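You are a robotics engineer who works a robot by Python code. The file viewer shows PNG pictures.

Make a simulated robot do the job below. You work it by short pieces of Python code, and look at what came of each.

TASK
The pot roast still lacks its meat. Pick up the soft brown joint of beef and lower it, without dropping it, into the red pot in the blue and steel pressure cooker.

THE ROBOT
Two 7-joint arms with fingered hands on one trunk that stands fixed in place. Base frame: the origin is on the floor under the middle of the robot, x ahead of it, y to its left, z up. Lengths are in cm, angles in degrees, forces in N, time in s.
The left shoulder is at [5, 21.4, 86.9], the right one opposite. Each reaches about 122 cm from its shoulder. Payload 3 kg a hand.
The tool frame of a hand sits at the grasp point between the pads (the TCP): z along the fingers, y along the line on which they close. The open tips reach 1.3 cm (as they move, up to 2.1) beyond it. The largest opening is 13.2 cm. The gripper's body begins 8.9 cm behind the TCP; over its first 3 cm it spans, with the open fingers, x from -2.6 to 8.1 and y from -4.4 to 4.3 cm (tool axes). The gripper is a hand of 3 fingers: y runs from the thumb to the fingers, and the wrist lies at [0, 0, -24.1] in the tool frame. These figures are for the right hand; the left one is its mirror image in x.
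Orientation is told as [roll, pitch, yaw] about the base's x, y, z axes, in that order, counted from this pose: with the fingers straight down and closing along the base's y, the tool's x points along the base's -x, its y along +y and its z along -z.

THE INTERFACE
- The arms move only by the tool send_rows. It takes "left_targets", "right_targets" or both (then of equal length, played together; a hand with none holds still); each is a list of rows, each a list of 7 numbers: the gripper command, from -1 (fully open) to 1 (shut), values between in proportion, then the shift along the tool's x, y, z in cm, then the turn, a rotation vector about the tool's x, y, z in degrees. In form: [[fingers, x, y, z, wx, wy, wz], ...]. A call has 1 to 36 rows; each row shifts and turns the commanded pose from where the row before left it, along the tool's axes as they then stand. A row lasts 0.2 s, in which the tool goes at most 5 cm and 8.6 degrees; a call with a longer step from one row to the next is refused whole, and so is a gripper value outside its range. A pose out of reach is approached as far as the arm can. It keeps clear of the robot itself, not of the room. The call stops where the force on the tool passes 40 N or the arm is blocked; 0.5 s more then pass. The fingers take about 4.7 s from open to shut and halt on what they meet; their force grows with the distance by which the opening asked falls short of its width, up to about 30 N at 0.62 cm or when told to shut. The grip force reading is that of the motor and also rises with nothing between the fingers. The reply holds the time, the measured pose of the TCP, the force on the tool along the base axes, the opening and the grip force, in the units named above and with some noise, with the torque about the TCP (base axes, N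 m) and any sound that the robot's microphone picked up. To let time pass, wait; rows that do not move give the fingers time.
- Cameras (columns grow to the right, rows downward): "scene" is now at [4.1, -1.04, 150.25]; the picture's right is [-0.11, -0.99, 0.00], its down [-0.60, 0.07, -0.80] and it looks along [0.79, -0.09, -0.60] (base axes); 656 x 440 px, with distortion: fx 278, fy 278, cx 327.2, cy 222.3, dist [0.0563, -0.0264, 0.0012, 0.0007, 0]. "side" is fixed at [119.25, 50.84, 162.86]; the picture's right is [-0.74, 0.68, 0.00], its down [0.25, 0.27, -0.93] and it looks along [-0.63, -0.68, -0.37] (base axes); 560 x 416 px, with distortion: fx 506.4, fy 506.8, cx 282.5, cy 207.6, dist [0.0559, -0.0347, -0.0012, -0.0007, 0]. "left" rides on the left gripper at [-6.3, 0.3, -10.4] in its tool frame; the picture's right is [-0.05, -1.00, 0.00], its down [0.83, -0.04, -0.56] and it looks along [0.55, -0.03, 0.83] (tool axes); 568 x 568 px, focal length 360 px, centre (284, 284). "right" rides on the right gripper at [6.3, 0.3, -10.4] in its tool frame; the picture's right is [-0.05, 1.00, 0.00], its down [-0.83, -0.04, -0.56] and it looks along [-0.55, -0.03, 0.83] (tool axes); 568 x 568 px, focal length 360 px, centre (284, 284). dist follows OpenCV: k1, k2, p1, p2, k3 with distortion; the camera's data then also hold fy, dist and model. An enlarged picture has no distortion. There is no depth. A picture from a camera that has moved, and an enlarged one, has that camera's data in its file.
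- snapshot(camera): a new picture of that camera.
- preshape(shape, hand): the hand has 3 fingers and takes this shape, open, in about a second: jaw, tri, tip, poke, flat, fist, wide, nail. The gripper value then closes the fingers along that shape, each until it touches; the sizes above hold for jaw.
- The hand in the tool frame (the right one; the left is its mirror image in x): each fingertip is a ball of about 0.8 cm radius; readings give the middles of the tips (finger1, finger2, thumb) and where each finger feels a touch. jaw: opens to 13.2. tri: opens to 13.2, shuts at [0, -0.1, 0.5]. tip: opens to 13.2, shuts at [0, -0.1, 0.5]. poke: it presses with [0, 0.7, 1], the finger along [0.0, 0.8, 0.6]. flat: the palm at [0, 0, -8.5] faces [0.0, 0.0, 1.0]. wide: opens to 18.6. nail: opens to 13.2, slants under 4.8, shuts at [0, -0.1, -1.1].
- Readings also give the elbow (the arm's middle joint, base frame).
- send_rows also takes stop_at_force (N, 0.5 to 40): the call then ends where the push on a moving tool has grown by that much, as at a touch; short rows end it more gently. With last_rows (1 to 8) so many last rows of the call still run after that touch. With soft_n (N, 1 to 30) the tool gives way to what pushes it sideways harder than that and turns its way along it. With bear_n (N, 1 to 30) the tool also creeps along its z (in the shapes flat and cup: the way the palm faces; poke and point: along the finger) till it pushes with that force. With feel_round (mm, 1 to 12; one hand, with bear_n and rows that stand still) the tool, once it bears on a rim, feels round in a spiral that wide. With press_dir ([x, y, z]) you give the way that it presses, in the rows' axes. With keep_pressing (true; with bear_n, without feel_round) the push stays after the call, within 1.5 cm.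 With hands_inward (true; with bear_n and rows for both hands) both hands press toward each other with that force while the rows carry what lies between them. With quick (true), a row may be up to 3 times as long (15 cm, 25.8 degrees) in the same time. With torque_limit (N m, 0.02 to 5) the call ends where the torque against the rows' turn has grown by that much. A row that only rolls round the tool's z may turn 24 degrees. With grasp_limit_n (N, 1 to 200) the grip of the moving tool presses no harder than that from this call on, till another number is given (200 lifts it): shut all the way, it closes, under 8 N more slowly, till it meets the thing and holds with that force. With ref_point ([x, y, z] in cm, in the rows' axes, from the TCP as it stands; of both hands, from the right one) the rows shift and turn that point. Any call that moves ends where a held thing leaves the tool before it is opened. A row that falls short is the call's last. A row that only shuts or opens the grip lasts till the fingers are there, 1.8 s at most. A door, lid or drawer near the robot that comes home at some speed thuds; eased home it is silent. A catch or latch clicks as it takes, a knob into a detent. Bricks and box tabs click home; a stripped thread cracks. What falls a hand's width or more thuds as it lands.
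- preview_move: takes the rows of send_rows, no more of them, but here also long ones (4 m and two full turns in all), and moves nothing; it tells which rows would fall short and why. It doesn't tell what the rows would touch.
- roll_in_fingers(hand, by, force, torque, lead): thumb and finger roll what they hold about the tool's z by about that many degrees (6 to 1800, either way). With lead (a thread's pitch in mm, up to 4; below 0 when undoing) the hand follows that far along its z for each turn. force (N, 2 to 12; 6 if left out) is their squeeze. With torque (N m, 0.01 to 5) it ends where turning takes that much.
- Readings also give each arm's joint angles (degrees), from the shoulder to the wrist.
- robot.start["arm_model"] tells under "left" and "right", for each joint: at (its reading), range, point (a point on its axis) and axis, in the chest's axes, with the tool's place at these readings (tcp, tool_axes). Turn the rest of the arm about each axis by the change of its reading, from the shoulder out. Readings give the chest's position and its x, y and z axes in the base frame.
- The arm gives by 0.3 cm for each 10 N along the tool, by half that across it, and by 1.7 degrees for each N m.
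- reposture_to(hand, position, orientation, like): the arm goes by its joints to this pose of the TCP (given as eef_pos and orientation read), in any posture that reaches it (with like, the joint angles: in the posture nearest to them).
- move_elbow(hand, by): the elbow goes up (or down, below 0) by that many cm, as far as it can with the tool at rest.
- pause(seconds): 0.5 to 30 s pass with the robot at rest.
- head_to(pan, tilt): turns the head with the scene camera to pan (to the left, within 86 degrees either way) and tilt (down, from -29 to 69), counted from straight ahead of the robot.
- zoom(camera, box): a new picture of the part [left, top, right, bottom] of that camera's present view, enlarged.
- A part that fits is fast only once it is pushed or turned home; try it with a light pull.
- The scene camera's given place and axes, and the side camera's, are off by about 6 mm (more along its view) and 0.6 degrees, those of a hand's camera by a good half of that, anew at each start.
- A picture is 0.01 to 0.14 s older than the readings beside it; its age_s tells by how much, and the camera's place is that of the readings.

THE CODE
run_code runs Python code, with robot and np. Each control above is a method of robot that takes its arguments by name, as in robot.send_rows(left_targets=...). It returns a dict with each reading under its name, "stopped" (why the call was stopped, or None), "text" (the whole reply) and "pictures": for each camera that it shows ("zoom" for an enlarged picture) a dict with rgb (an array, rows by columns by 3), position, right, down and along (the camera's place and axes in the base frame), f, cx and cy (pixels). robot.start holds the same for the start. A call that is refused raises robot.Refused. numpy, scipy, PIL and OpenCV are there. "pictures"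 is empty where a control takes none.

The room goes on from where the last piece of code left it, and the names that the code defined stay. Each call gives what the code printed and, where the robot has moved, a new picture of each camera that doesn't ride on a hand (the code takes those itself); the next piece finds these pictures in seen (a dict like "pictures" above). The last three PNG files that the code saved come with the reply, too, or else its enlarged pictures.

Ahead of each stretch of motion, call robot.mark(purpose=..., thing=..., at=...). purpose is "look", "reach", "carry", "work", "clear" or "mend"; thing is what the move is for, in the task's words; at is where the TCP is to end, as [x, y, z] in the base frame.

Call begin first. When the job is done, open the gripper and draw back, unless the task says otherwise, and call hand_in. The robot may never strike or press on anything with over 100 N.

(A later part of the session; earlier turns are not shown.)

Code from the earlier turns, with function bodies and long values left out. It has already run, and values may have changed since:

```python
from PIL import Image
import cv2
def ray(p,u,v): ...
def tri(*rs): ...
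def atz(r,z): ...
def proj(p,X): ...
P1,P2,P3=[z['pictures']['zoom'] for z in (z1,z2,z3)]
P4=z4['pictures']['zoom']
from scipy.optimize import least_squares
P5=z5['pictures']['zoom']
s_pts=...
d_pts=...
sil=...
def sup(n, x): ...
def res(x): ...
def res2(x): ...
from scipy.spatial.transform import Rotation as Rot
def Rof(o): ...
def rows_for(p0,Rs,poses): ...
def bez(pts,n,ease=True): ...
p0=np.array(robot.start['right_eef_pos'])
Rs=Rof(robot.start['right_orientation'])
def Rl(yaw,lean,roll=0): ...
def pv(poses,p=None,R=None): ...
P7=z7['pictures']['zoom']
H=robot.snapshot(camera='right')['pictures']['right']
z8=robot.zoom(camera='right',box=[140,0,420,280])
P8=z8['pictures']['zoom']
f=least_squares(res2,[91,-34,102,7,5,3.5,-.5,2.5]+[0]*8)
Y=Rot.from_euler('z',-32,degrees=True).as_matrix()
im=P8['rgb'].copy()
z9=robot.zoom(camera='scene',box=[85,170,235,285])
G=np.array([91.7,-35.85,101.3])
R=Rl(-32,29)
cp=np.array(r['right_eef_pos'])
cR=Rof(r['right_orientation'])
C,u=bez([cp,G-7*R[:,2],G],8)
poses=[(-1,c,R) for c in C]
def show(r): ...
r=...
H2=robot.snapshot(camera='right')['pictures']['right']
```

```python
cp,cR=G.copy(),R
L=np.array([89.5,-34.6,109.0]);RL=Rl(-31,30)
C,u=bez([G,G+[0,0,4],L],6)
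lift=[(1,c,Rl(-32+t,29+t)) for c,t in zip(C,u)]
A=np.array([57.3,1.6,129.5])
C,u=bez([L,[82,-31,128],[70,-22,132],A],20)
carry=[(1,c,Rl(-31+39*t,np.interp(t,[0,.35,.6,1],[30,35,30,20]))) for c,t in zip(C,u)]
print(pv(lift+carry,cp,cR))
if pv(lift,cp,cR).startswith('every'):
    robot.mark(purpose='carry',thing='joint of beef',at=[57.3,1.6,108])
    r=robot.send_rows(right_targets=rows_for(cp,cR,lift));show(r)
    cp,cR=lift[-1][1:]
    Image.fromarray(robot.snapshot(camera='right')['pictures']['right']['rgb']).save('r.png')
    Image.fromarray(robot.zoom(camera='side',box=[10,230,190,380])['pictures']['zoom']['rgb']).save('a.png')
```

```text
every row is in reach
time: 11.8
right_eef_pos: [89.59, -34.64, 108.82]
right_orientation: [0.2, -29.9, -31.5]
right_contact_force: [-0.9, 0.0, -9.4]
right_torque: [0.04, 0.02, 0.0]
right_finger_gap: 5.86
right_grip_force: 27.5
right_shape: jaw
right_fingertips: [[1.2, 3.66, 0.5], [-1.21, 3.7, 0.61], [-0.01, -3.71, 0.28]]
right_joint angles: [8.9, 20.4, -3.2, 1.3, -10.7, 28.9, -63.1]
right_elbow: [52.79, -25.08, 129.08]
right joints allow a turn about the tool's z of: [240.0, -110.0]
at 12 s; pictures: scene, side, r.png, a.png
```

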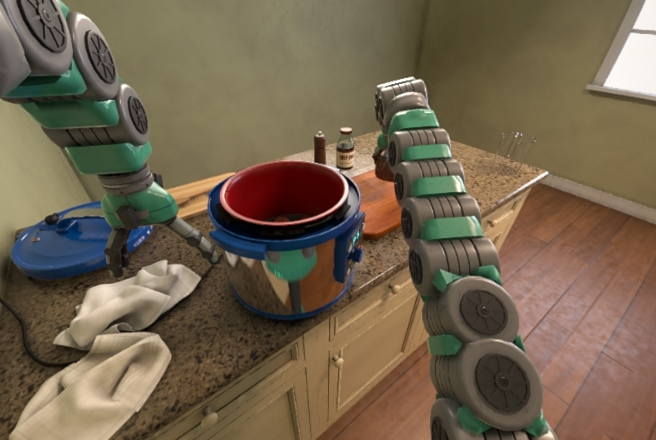

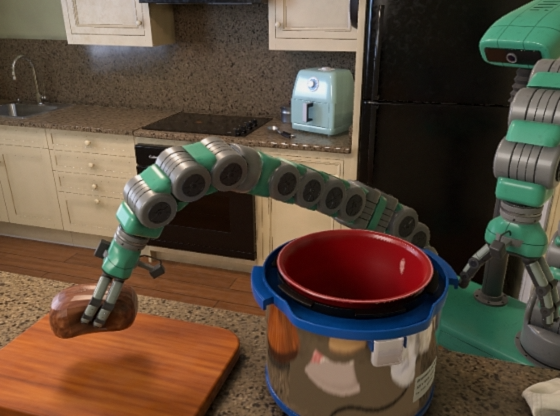

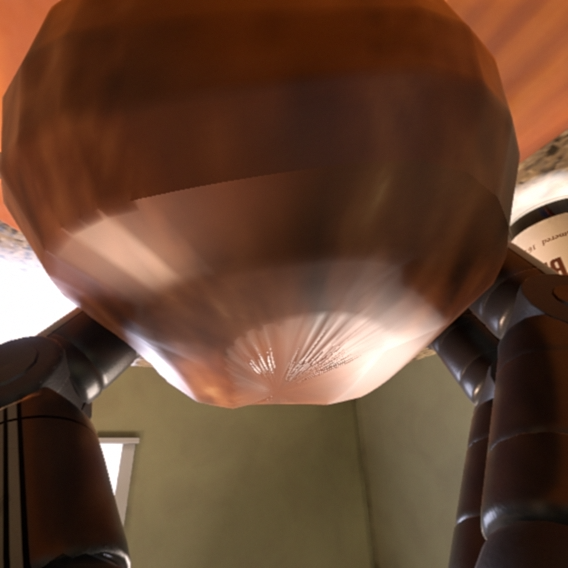

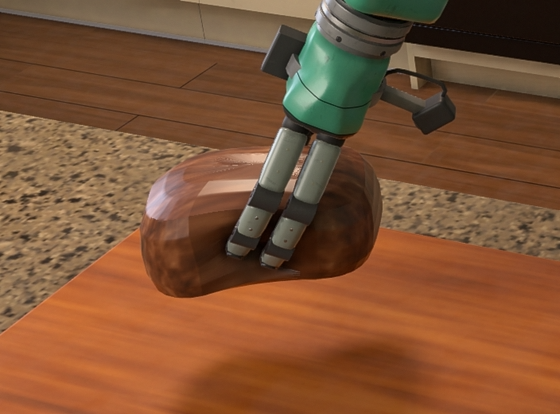

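```python
st=robot.start
rt=[p0+Rs@np.array(t) for t in st['right_fingertips']]
lt=[np.array(st['left_eef_pos'])+Rof(st['left_orientation'])@np.array(t) for t in st['left_fingertips']]
P9=z9['pictures']['zoom']
ims=[]
for P in (P3,P4,P9):
    im=P['rgb'].copy()
    for q in rt+lt:
        u_,v_=proj(P,q)[0]
        if abs(u_)<2000: cv2.circle(im,(int(round(u_)),int(round(v_))),int(0.85*P['f']/((q-P['position'])@P['along'])),(0,255,0),1)
    ims.append(im)
for i,im in enumerate(ims): Image.fromarray(im).resize((im.shape[1]*3//2,im.shape[0]*3//2)).save(f'c{i}.png')
def res(x):
    r=[]
    for P,pts,off in ((P3,s_pts,(0.88,-0.11)),(P4,d_pts,(-0.4,0.03))):
        du,dv=np.radians(off)*P['f']
        for u,v in pts:
            q=atz(ray(P,u+du,v+dv),x[2]); r.append(np.hypot(q[0]-x[0],q[1]-x[1])-x[3])
    return r
f=least_squares(res,[60,0,120,12]);print(f.x,np.round(f.fun,2))
for g,c,Q in carry: print(np.round(c,1),round(float(np.hypot(c[0]-56.5,c[1]-1)),1))
```

```text
[ 56.69422166   0.79264278 120.81272063  13.65608643] [-0.14  0.05 -0.08 -0.25 -0.62 -0.48 -0.4  -0.03 -0.03 -0.2  -0.32 -0.17
  0.02  0.27  0.13  0.61  0.71  0.11 -0.32 -0.28 -0.01  0.54  0.75  0.15]
[ 89.  -34.3 110.3] 48.0
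[ 88.2 -34.  112. ] 47.2
[ 87.3 -33.4 114. ] 46.2
[ 86.  -32.7 116.2] 44.8
[ 84.5 -31.7 118.6] 43.1
[ 82.7 -30.5 121. ] 41.0
[ 80.7 -28.9 123.3] 38.4
[ 78.4 -26.9 125.3] 35.5
[ 76.  -24.7 126.9] 32.2
[ 73.6 -22.1 128.2] 28.7
[ 71.2 -19.4 129.1] 25.1
[ 68.9 -16.5 129.7] 21.4
[ 66.7 -13.6 130. ] 17.8
[ 64.7 -10.8 130.2] 14.4
[ 63.   -8.1 130.2] 11.1
[ 61.4  -5.6 130.1] 8.2
[ 60.   -3.3 129.9] 5.5
[ 58.9  -1.3 129.8] 3.3
[ 58.    0.4 129.6] 1.6
[ 57.3   1.6 129.5] 1.0
at 12 s; pictures: c0.png, c1.png, c2.png
```

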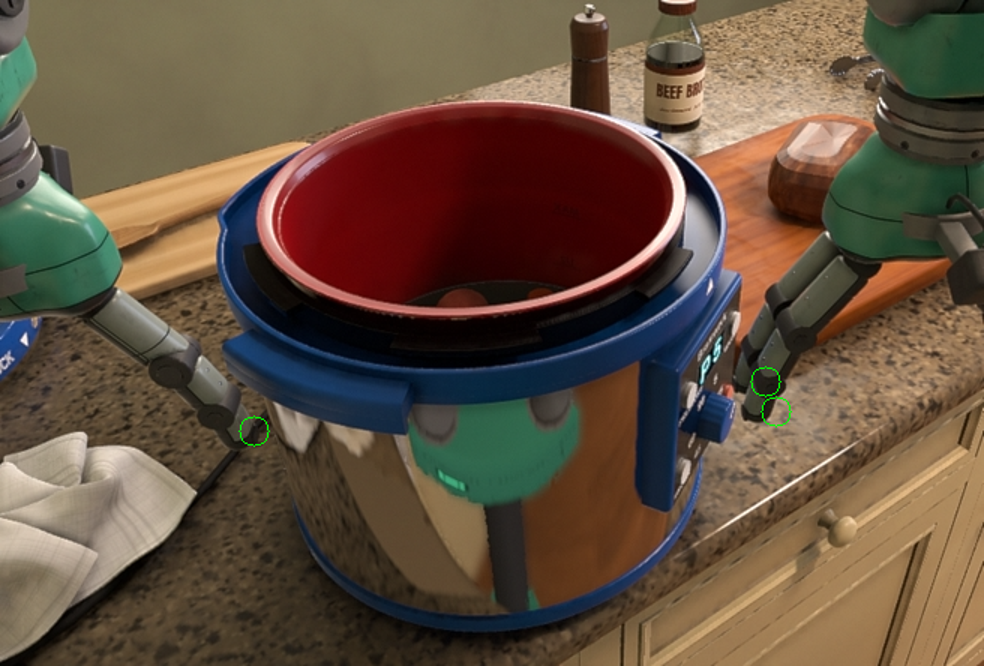

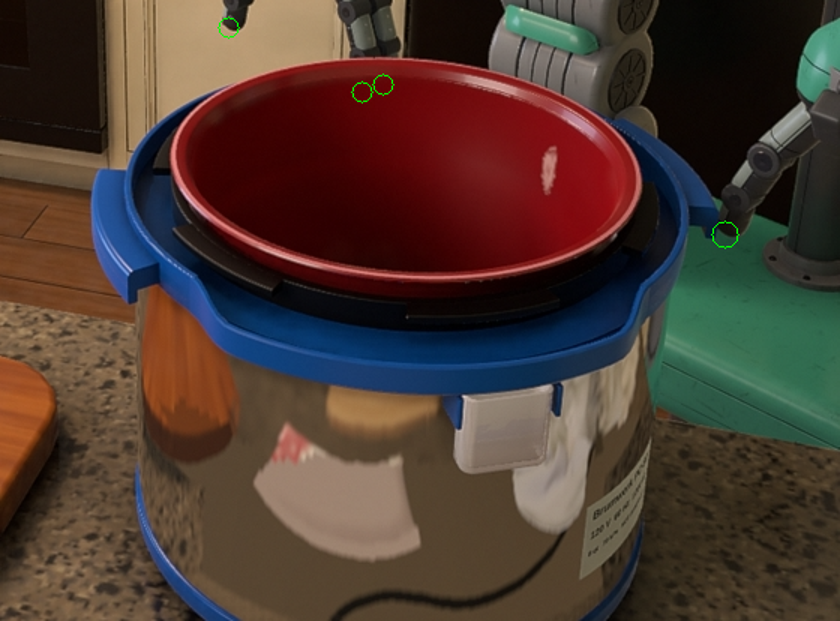

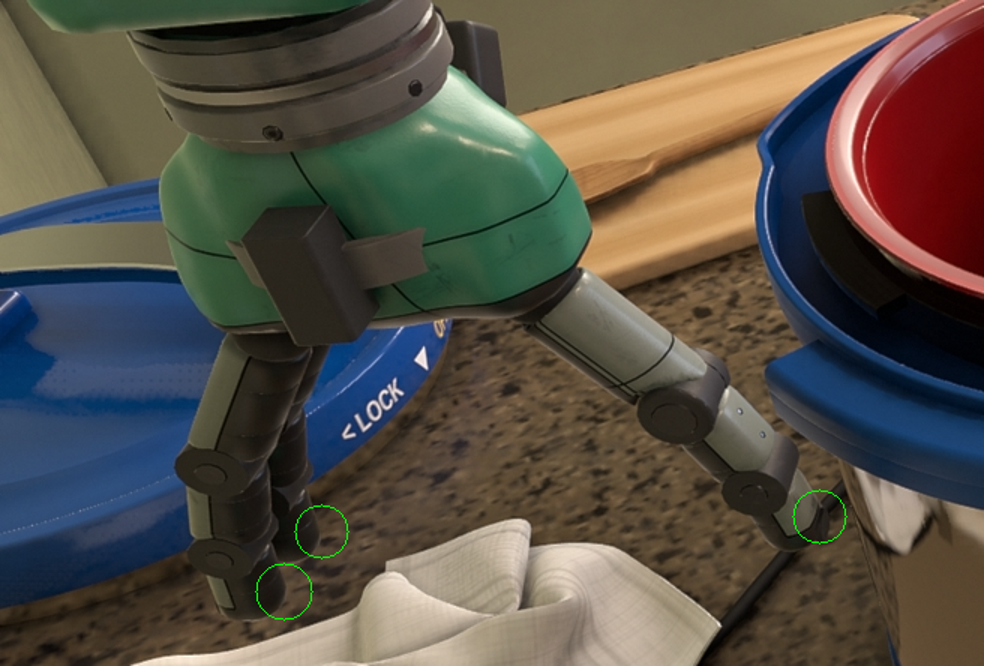

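```python
PC=np.array([56.7,0.7])
A=np.array([57.9,0.9,129.0])
C,u=bez([L,[82,-31,128],[68,-20,133],A],20)
carry=[(1,c,Rl(-31+39*t,np.interp(t,[0,.35,.6,1],[30,35,30,19]))) for c,t in zip(C,u)]
t_=pv(carry,cp,cR);print(t_)
if t_.startswith('every'):
    robot.mark(purpose='carry',thing='joint of beef',at=[58,0.9,108])
    r=robot.send_rows(right_targets=rows_for(cp,cR,carry));show(r)
    cp,cR=carry[-1][1:]
    H3=robot.snapshot(camera='right')['pictures']['right']
    Image.fromarray(H3['rgb']).save('r.png')
    PA=robot.zoom(camera='side',box=[240,100,480,330])['pictures']['zoom'];Image.fromarray(PA['rgb']).save('a.png')
    PB=robot.zoom(camera='scene',box=[190,80,390,250])['pictures']['zoom'];Image.fromarray(PB['rgb']).save('b.png')
```

```text
every row is in reach
time: 16.3
right_eef_pos: [58.02, 1.05, 129.02]
right_orientation: [0.0, -18.9, 8.1]
right_contact_force: [0.0, 2.1, -9.1]
right_torque: [0.03, 0.04, -0.01]
right_finger_gap: 5.73
right_grip_force: 28.0
right_shape: jaw
right_fingertips: [[1.2, 3.66, 0.5], [-1.21, 3.7, 0.61], [0.04, -3.71, 0.3]]
right_joint angles: [-10.9, 6.4, -6.8, 9.1, 10.1, 34.9, -76.2]
right_elbow: [26.43, -9.25, 148.75]
right joints allow a turn about the tool's z of: [250.0, -100.0]
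at 16 s; pictures: scene, side, r.png, a.png, b.png
```

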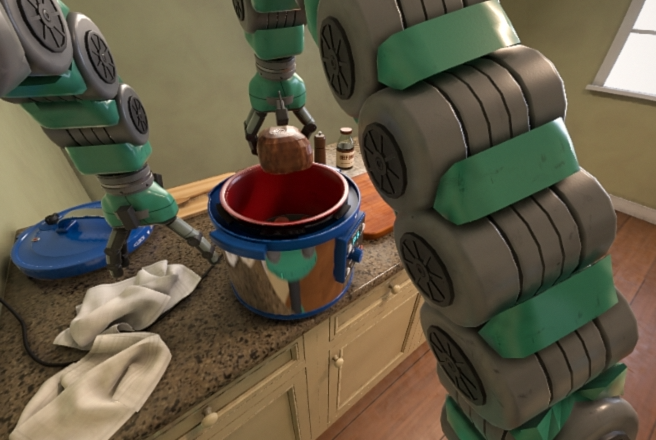

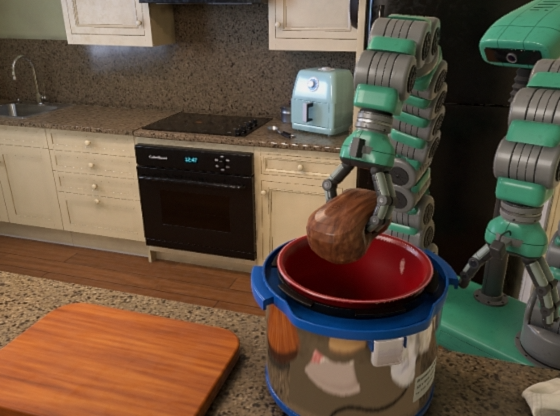

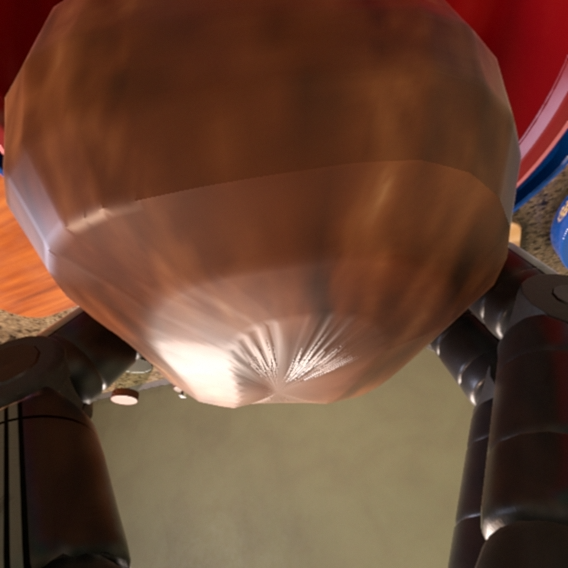

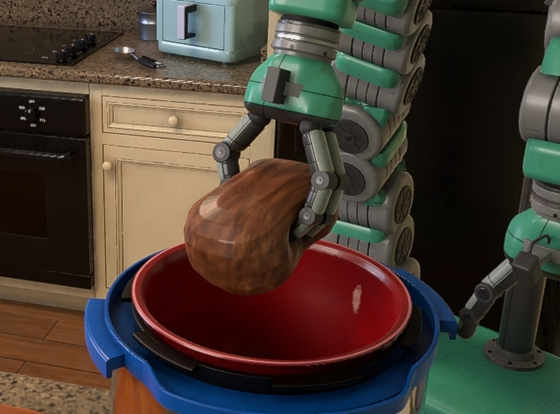

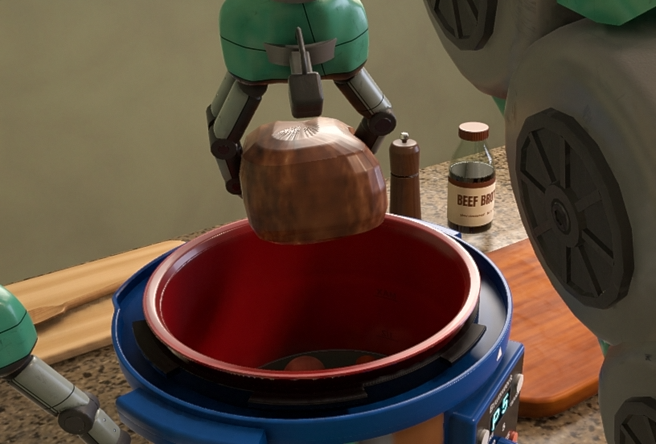

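```python
for p in [(521,186),(545,160),(567,130),(1,152)]:
    q=atz(ray(H3,*p),120.6);print(np.round(q,1),np.hypot(*(q[:2]-PC)))
# inner radius
for P,pts,off in ((P3,[(184,150),(446,135)],(0.88,-0.11)),(P4,[(126,108),(416,122)],(-0.4,0.03))):
    du,dv=np.radians(off)*P['f']
    print([np.hypot(*(atz(ray(P,u+du,v+dv),120.4)[:2]-PC)) for u,v in pts])
B=np.array([57.9,0.8,115.5])
C,u=bez([A,B],9)
down=[(1,c,Rl(8,19-2*t)) for c,t in zip(C,u)]
slow=[(1,B-[0,0,.5*i],Rl(8,17)) for i in range(1,25)]
print(pv(down+slow,cp,cR))
Q=Rl(8,17)
for t in ([8.1,1.5,-11.9],[8.1,0,-8.9],[4,0,-16],[5.5,0,-19],[0,8.2,0]):
    q=B+Q@t;print(t,np.hypot(*(q[:2]-PC)),q[2]-B[2])
```

```text
[ 59.7  14.3 120.6] 13.915459013925698
[ 58.1  14.5 120.6] 13.89529921389953
[ 56.5  14.5 120.6] 13.798145707890674
[ 59.8 -12.7 120.6] 13.704202710387406
[np.float64(12.558641382329032), np.float64(12.061529666709756)]
[np.float64(12.483881770759377), np.float64(12.426014983246215)]
every row is in reach
[8.1, 1.5, -11.9] 10.124834143458616 9.011815787705956
[8.1, 0, -8.9] 9.14619034720119 6.142901519816846
[4, 0, -16] 7.3012437943355 14.13138927651761
[5.5, 0, -19] 9.612739937108548 16.56174598732261
[0, 8.2, 0] 8.220408323547078 0.0
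at 16 s; pictures: scene, side
```

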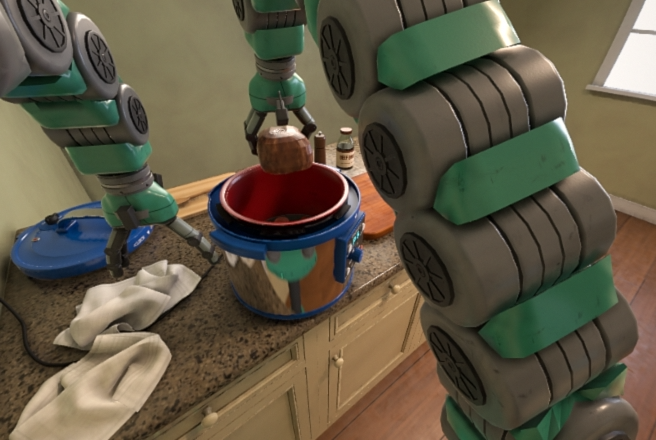

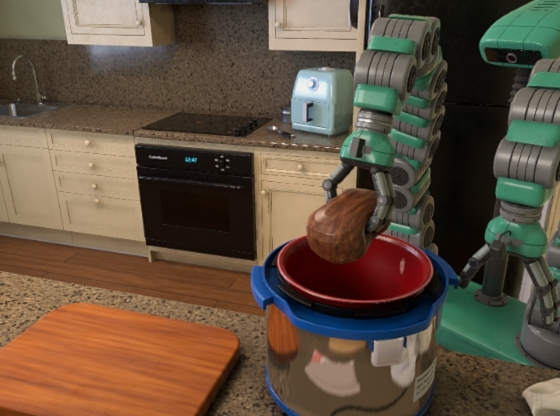

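```python
robot.mark(purpose='carry',thing='joint of beef',at=[57.9,0.8,108])
r=robot.send_rows(right_targets=rows_for(cp,cR,down));show(r)
cp,cR=down[-1][1:]
if r['stopped'] is None and r['right_contact_force'][2]<-6:
    r=robot.send_rows(right_targets=rows_for(cp,cR,slow[:22]),stop_at_force=7);show(r)
H4=robot.snapshot(camera='right')['pictures']['right']
Image.fromarray(H4['rgb']).save('r.png')
PA=robot.zoom(camera='side',box=[240,130,480,330])['pictures']['zoom'];Image.fromarray(PA['rgb']).save('a.png')
PB=robot.zoom(camera='scene',box=[200,120,380,250])['pictures']['zoom'];Image.fromarray(PB['rgb']).save('b.png')
```

```text
time: 18.6
right_eef_pos: [58.03, 0.8, 115.44]
right_orientation: [0.2, -17.1, 7.8]
right_contact_force: [-0.7, 1.7, -10.4]
right_torque: [0.01, 0.02, 0.04]
right_finger_gap: 5.71
right_grip_force: 28.1
right_shape: jaw
right_fingertips: [[1.2, 3.66, 0.5], [-1.21, 3.7, 0.61], [0.04, -3.71, 0.3]]
right_joint angles: [-12.5, 4.5, -8.7, 17.8, 14.0, 25.9, -79.6]
right_elbow: [26.07, -7.74, 145.58]
right joints allow a turn about the tool's z of: [260.0, -110.0]
time: 22.1
right_eef_pos: [57.98, 0.95, 108.93]
right_orientation: [0.3, -17.5, 7.8]
right_contact_force: [-2.1, -1.3, -4.8]
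right_torque: [0.11, -0.2, 0.02]
right_finger_gap: 5.56
right_grip_force: 28.8
right_shape: jaw
right_fingertips: [[1.23, 3.69, 0.5], [-1.19, 3.6, 0.51], [0.04, -3.71, 0.3]]
right_joint angles: [-15.2, 4.3, -8.7, 21.3, 14.5, 21.4, -80.4]
right_elbow: [26.55, -7.21, 143.75]
right joints allow a turn about the tool's z of: [270.0, -110.0]
stopped in row 15 (right hand): the force on the tool changed by as much as was asked; the commanded pose now lies on the row's line, as far along as the tool got
at 22 s; pictures: scene, side, r.png, a.png, b.png
```

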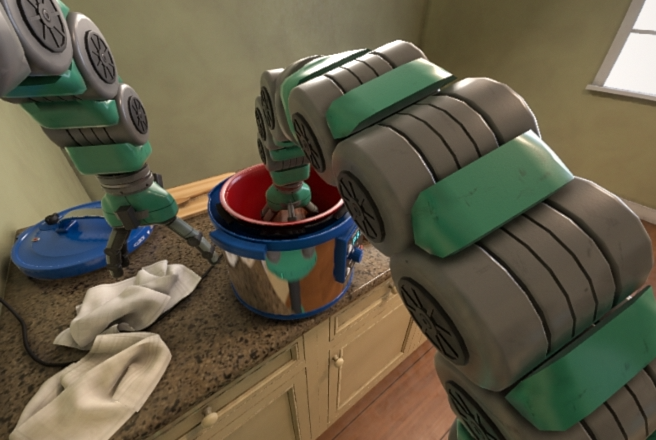

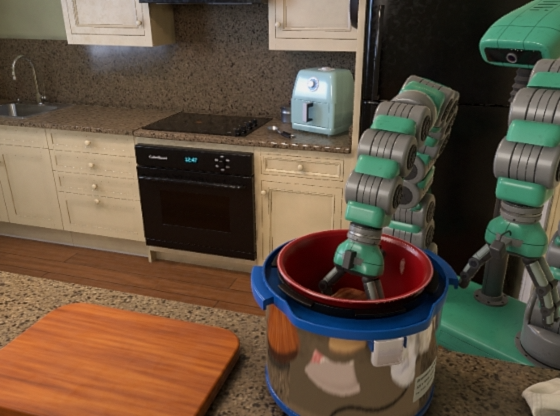

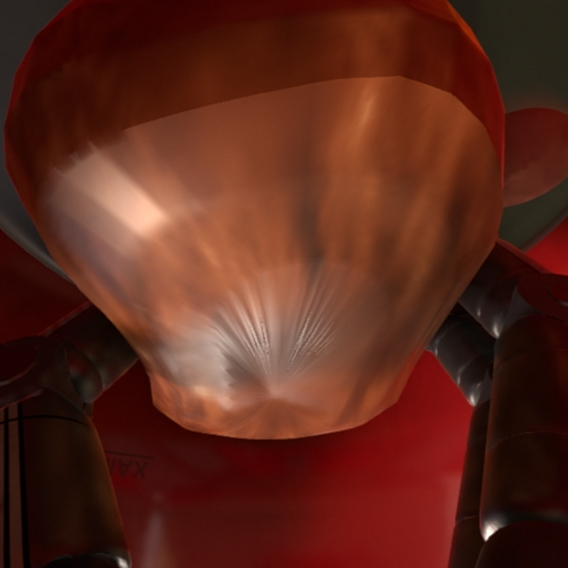

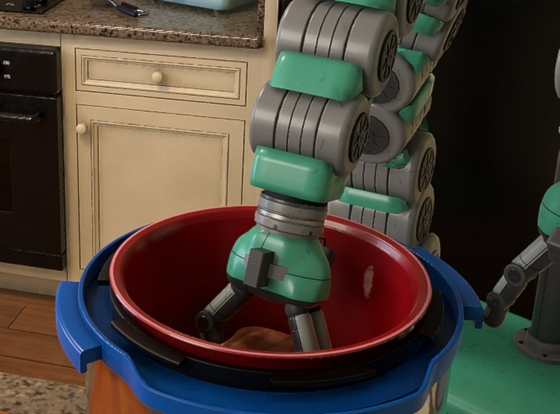

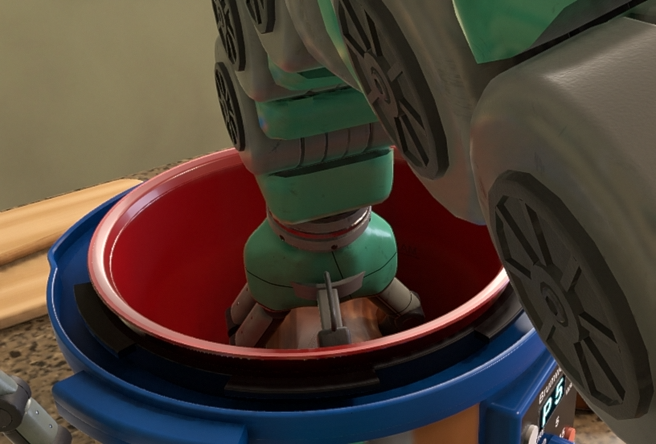

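```python
cp=np.array(r['right_eef_pos']);cR=Rl(8,17)
poses=[(1,cp-[0.03*i,0,.3*i],cR) for i in range(1,12)]
robot.mark(purpose='carry',thing='joint of beef',at=[57.9,0.9,107])
r=robot.send_rows(right_targets=rows_for(cp,cR,poses),stop_at_force=5.5);show(r)
H4=robot.snapshot(camera='right')['pictures']['right']
Image.fromarray(H4['rgb']).save('r.png')
zz=robot.zoom(camera='side',box=[240,130,480,330]);print(zz['text']);Image.fromarray(zz['pictures']['zoom']['rgb']).save('a.png')
```

```text
time: 23.8
right_eef_pos: [57.95, 0.88, 108.15]
right_orientation: [0.3, -17.7, 7.7]
right_contact_force: [-2.7, -2.1, -1.6]
right_torque: [0.19, -0.28, -0.05]
right_finger_gap: 5.49
right_grip_force: 28.6
right_shape: jaw
right_fingertips: [[1.27, 3.48, 0.56], [-1.23, 3.36, 0.45], [0.04, -3.71, 0.3]]
right_joint angles: [-15.6, 4.3, -8.6, 21.8, 14.4, 20.8, -80.4]
right_elbow: [26.67, -7.15, 143.56]
right joints allow a turn about the tool's z of: [270.0, -110.0]
stopped in row 6 (right hand): the force on the tool changed by as much as was asked; the commanded pose now lies on the row's line, as far along as the tool got
2.08 times; it has an f, cx and cy of its own
at 24 s; pictures: scene, side, r.png, a.png
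```

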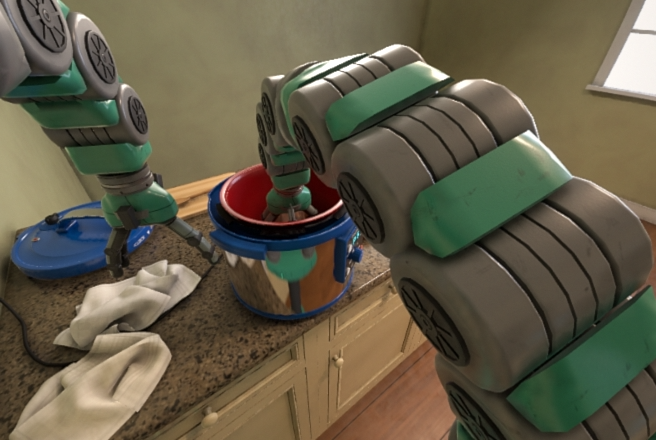

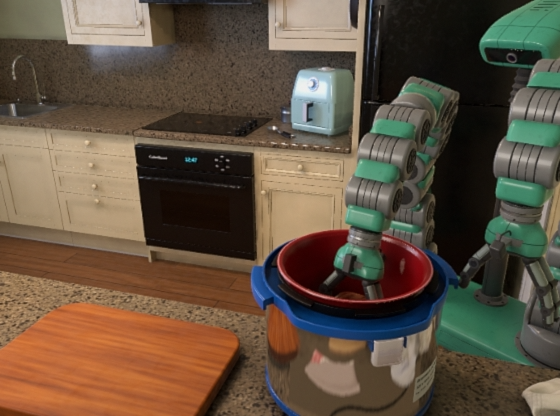

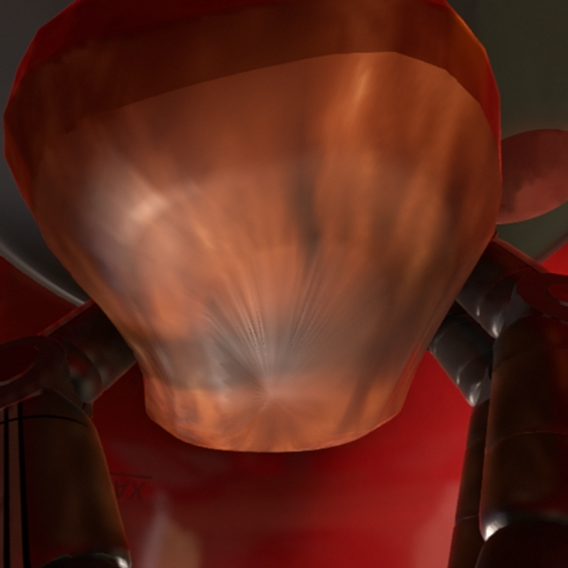

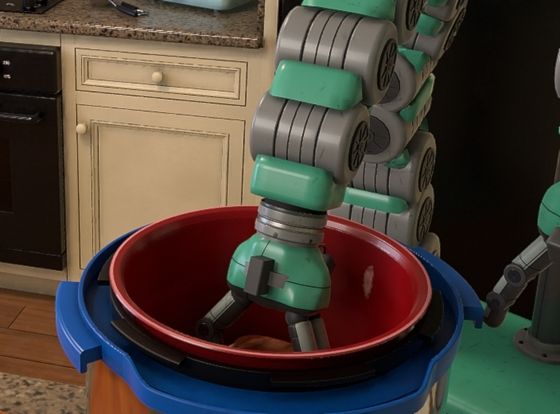

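```python
print([np.round(atz(ray(H4,535,175),z),1) for z in (104,105,106)])
print([(z,round(float(np.hypot(*(atz(ray(H4,40,283),z)[:2]-PC))),1)) for z in (103,104,105,106)])
cp=np.array(r['right_eef_pos'])
gs=np.linspace(0.12,-1,14)
poses=[(g,cp-np.array([0.2,0.1,0.6])*min(1,(i+1)/5),cR) for i,g in enumerate(gs)]
poses=poses[:5]+[poses[-1]]*2
robot.mark(purpose='clear',thing='joint of beef',at=poses[-1][1].tolist())
r=robot.send_rows(right_targets=rows_for(cp,cR,poses));show(r)
cp=poses[-1][1]
H5=robot.snapshot(camera='right')['pictures']['right']
Image.fromarray(H5['rgb']).save('r.png')
```

```text
[array([ 56.5,  10.9, 104. ]), array([ 55.9,  10. , 105. ]), array([ 55.3,   9.1, 106. ])]
[(103, 16.0), (104, 14.5), (105, 13.0), (106, 11.5)]
time: 26.5
right_eef_pos: [57.64, 0.73, 107.5]
right_orientation: [0.5, -17.1, 7.9]
right_contact_force: [0.3, -3.3, 2.6]
right_mean force: [0.44, -3.01, 2.6]
right_torque: [0.13, 0.07, 0.06]
right_finger_gap: 13.15
right_grip_force: 0.0
right_shape: jaw
right_fingertips: [[1.22, 7.33, 0.67], [-1.17, 7.36, 0.5], [-0.06, -7.6, 0.4]]
right_touch: [[1.46, 8.0, 1.25], -, -]
right_joint angles: [-15.8, 4.3, -8.4, 22.1, 14.4, 20.6, -80.8]
right_elbow: [26.86, -7.16, 143.69]
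right joints allow a turn about the tool's z of: [270.0, -120.0]
at 26 s; pictures: scene, side, r.png
```

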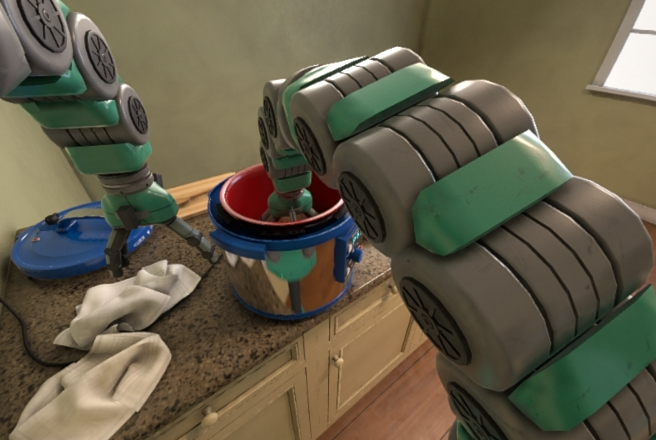

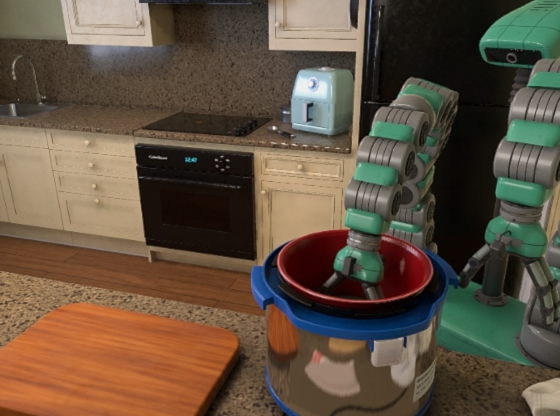

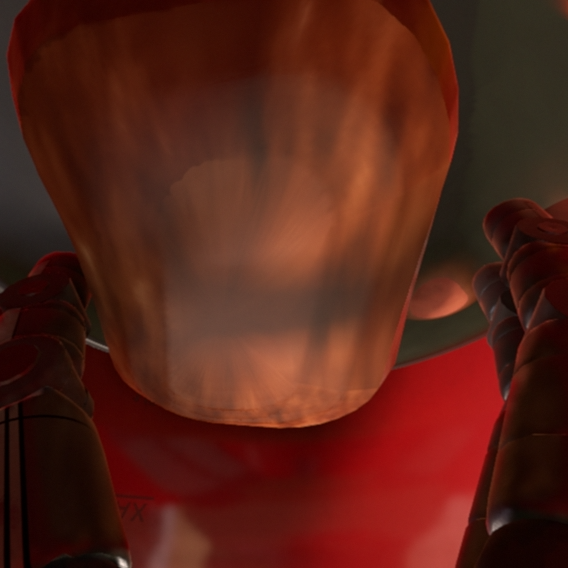

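```python
U=np.array([57.0,0.0,128.5])
C,u=bez([cp,cp+[0,-.3,12],[57.6,0.4,124],U],11)
up=[(-1,c,Rl(8,17+t)) for c,t in zip(C,u)]
E=np.array([44,-21,130.])
C,u=bez([U,[55,-5,132],E],10)
away=[(-1,c,Rl(8-8*t,18-6*t*t)) for c,t in zip(C,u)]
t_=pv(up+away,cp,cR);print(t_)
robot.mark(purpose='clear',thing='joint of beef',at=U.tolist())
r=robot.send_rows(right_targets=rows_for(cp,cR,up));show(r)
cp,cR=up[-1][1:]
H6=robot.snapshot(camera='right')['pictures']['right']
Image.fromarray(H6['rgb']).save('r.png')
PB=robot.zoom(camera='scene',box=[190,130,390,330])['pictures']['zoom'];Image.fromarray(PB['rgb']).save('b.png')
```

```text
every row is in reach
time: 29.2
right_eef_pos: [56.81, -0.03, 128.27]
right_orientation: [0.3, -18.1, 7.8]
right_contact_force: [-0.4, -0.5, -0.6]
right_torque: [0.03, 0.01, 0.02]
right_finger_gap: 13.15
right_grip_force: 0.1
right_shape: jaw
right_fingertips: [[1.24, 7.53, 0.51], [-1.17, 7.36, 0.5], [-0.06, -7.6, 0.4]]
right_joint angles: [-11.1, 5.6, -6.4, 10.5, 10.0, 34.2, -77.3]
right_elbow: [25.42, -9.91, 148.95]
right joints allow a turn about the tool's z of: [250.0, -100.0]
at 29 s; pictures: scene, side, r.png, b.png
```

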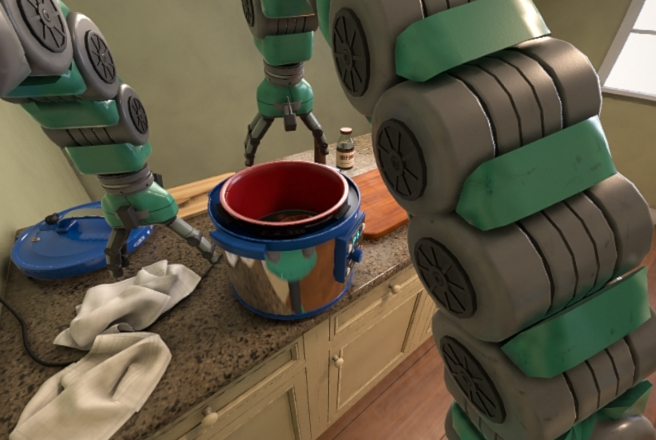

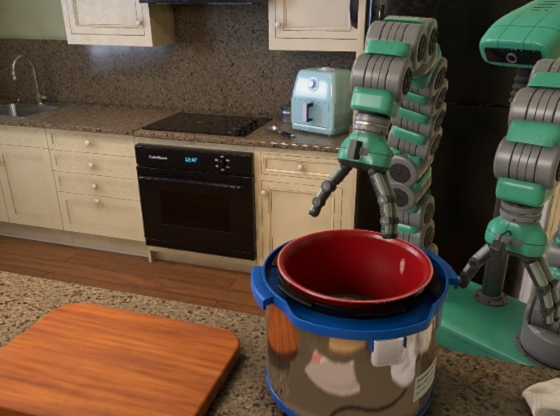

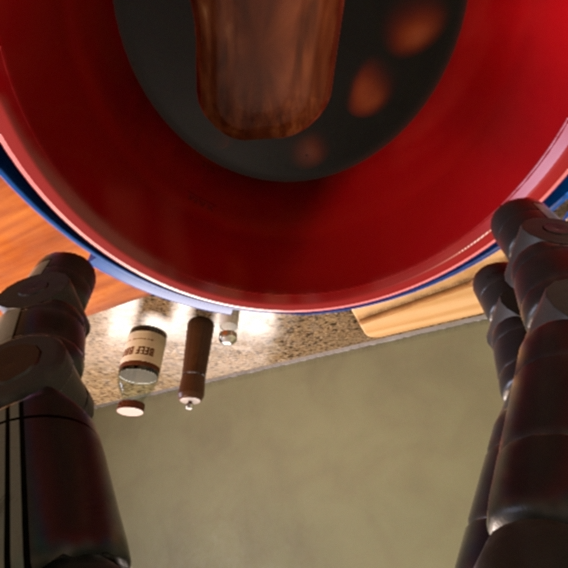

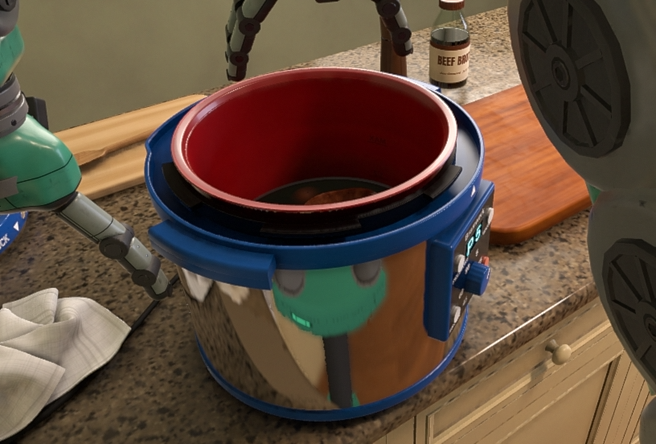

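```python
robot.mark(purpose='clear',thing='joint of beef',at=E.tolist())
r=robot.send_rows(right_targets=rows_for(cp,cR,away));show(r)
_=robot.zoom(camera='side',box=[240,210,480,416])
```

```text
time: 31.5
right_eef_pos: [43.96, -21.04, 129.78]
right_orientation: [0.3, -12.1, -0.1]
right_contact_force: [0.4, 0.3, -0.2]
right_torque: [0.0, 0.0, 0.0]
right_finger_gap: 13.15
right_grip_force: 0.0
right_shape: jaw
right_fingertips: [[1.24, 7.53, 0.51], [-1.17, 7.36, 0.5], [-0.06, -7.6, 0.4]]
right_joint angles: [-0.6, -1.4, 0.1, 16.4, -0.1, 35.5, -89.3]
right_elbow: [13.48, -21.46, 152.6]
right joints allow a turn about the tool's z of: [280.0, -110.0]
at 32 s; pictures: scene, side, 160_zoom.png
```

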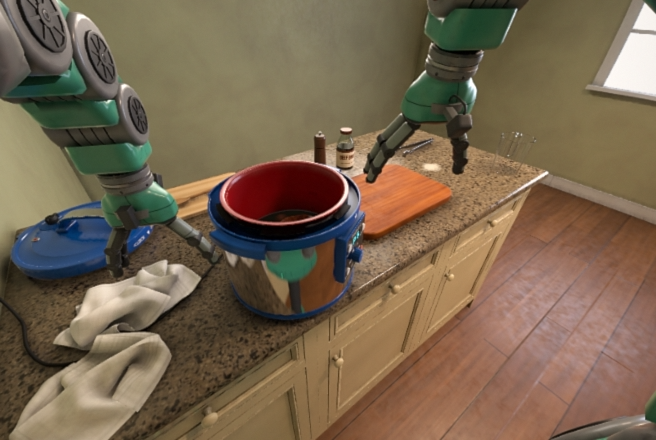

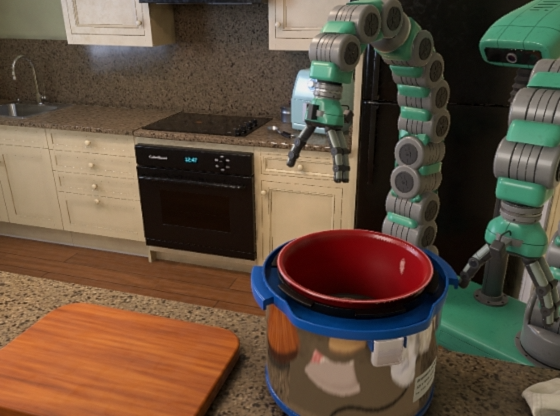

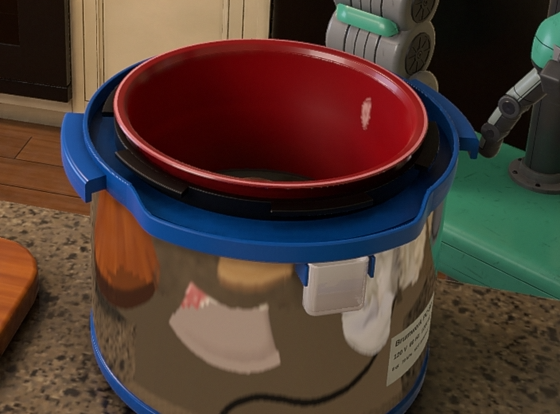

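Request:
hand_in()

```text
Handed in.
```

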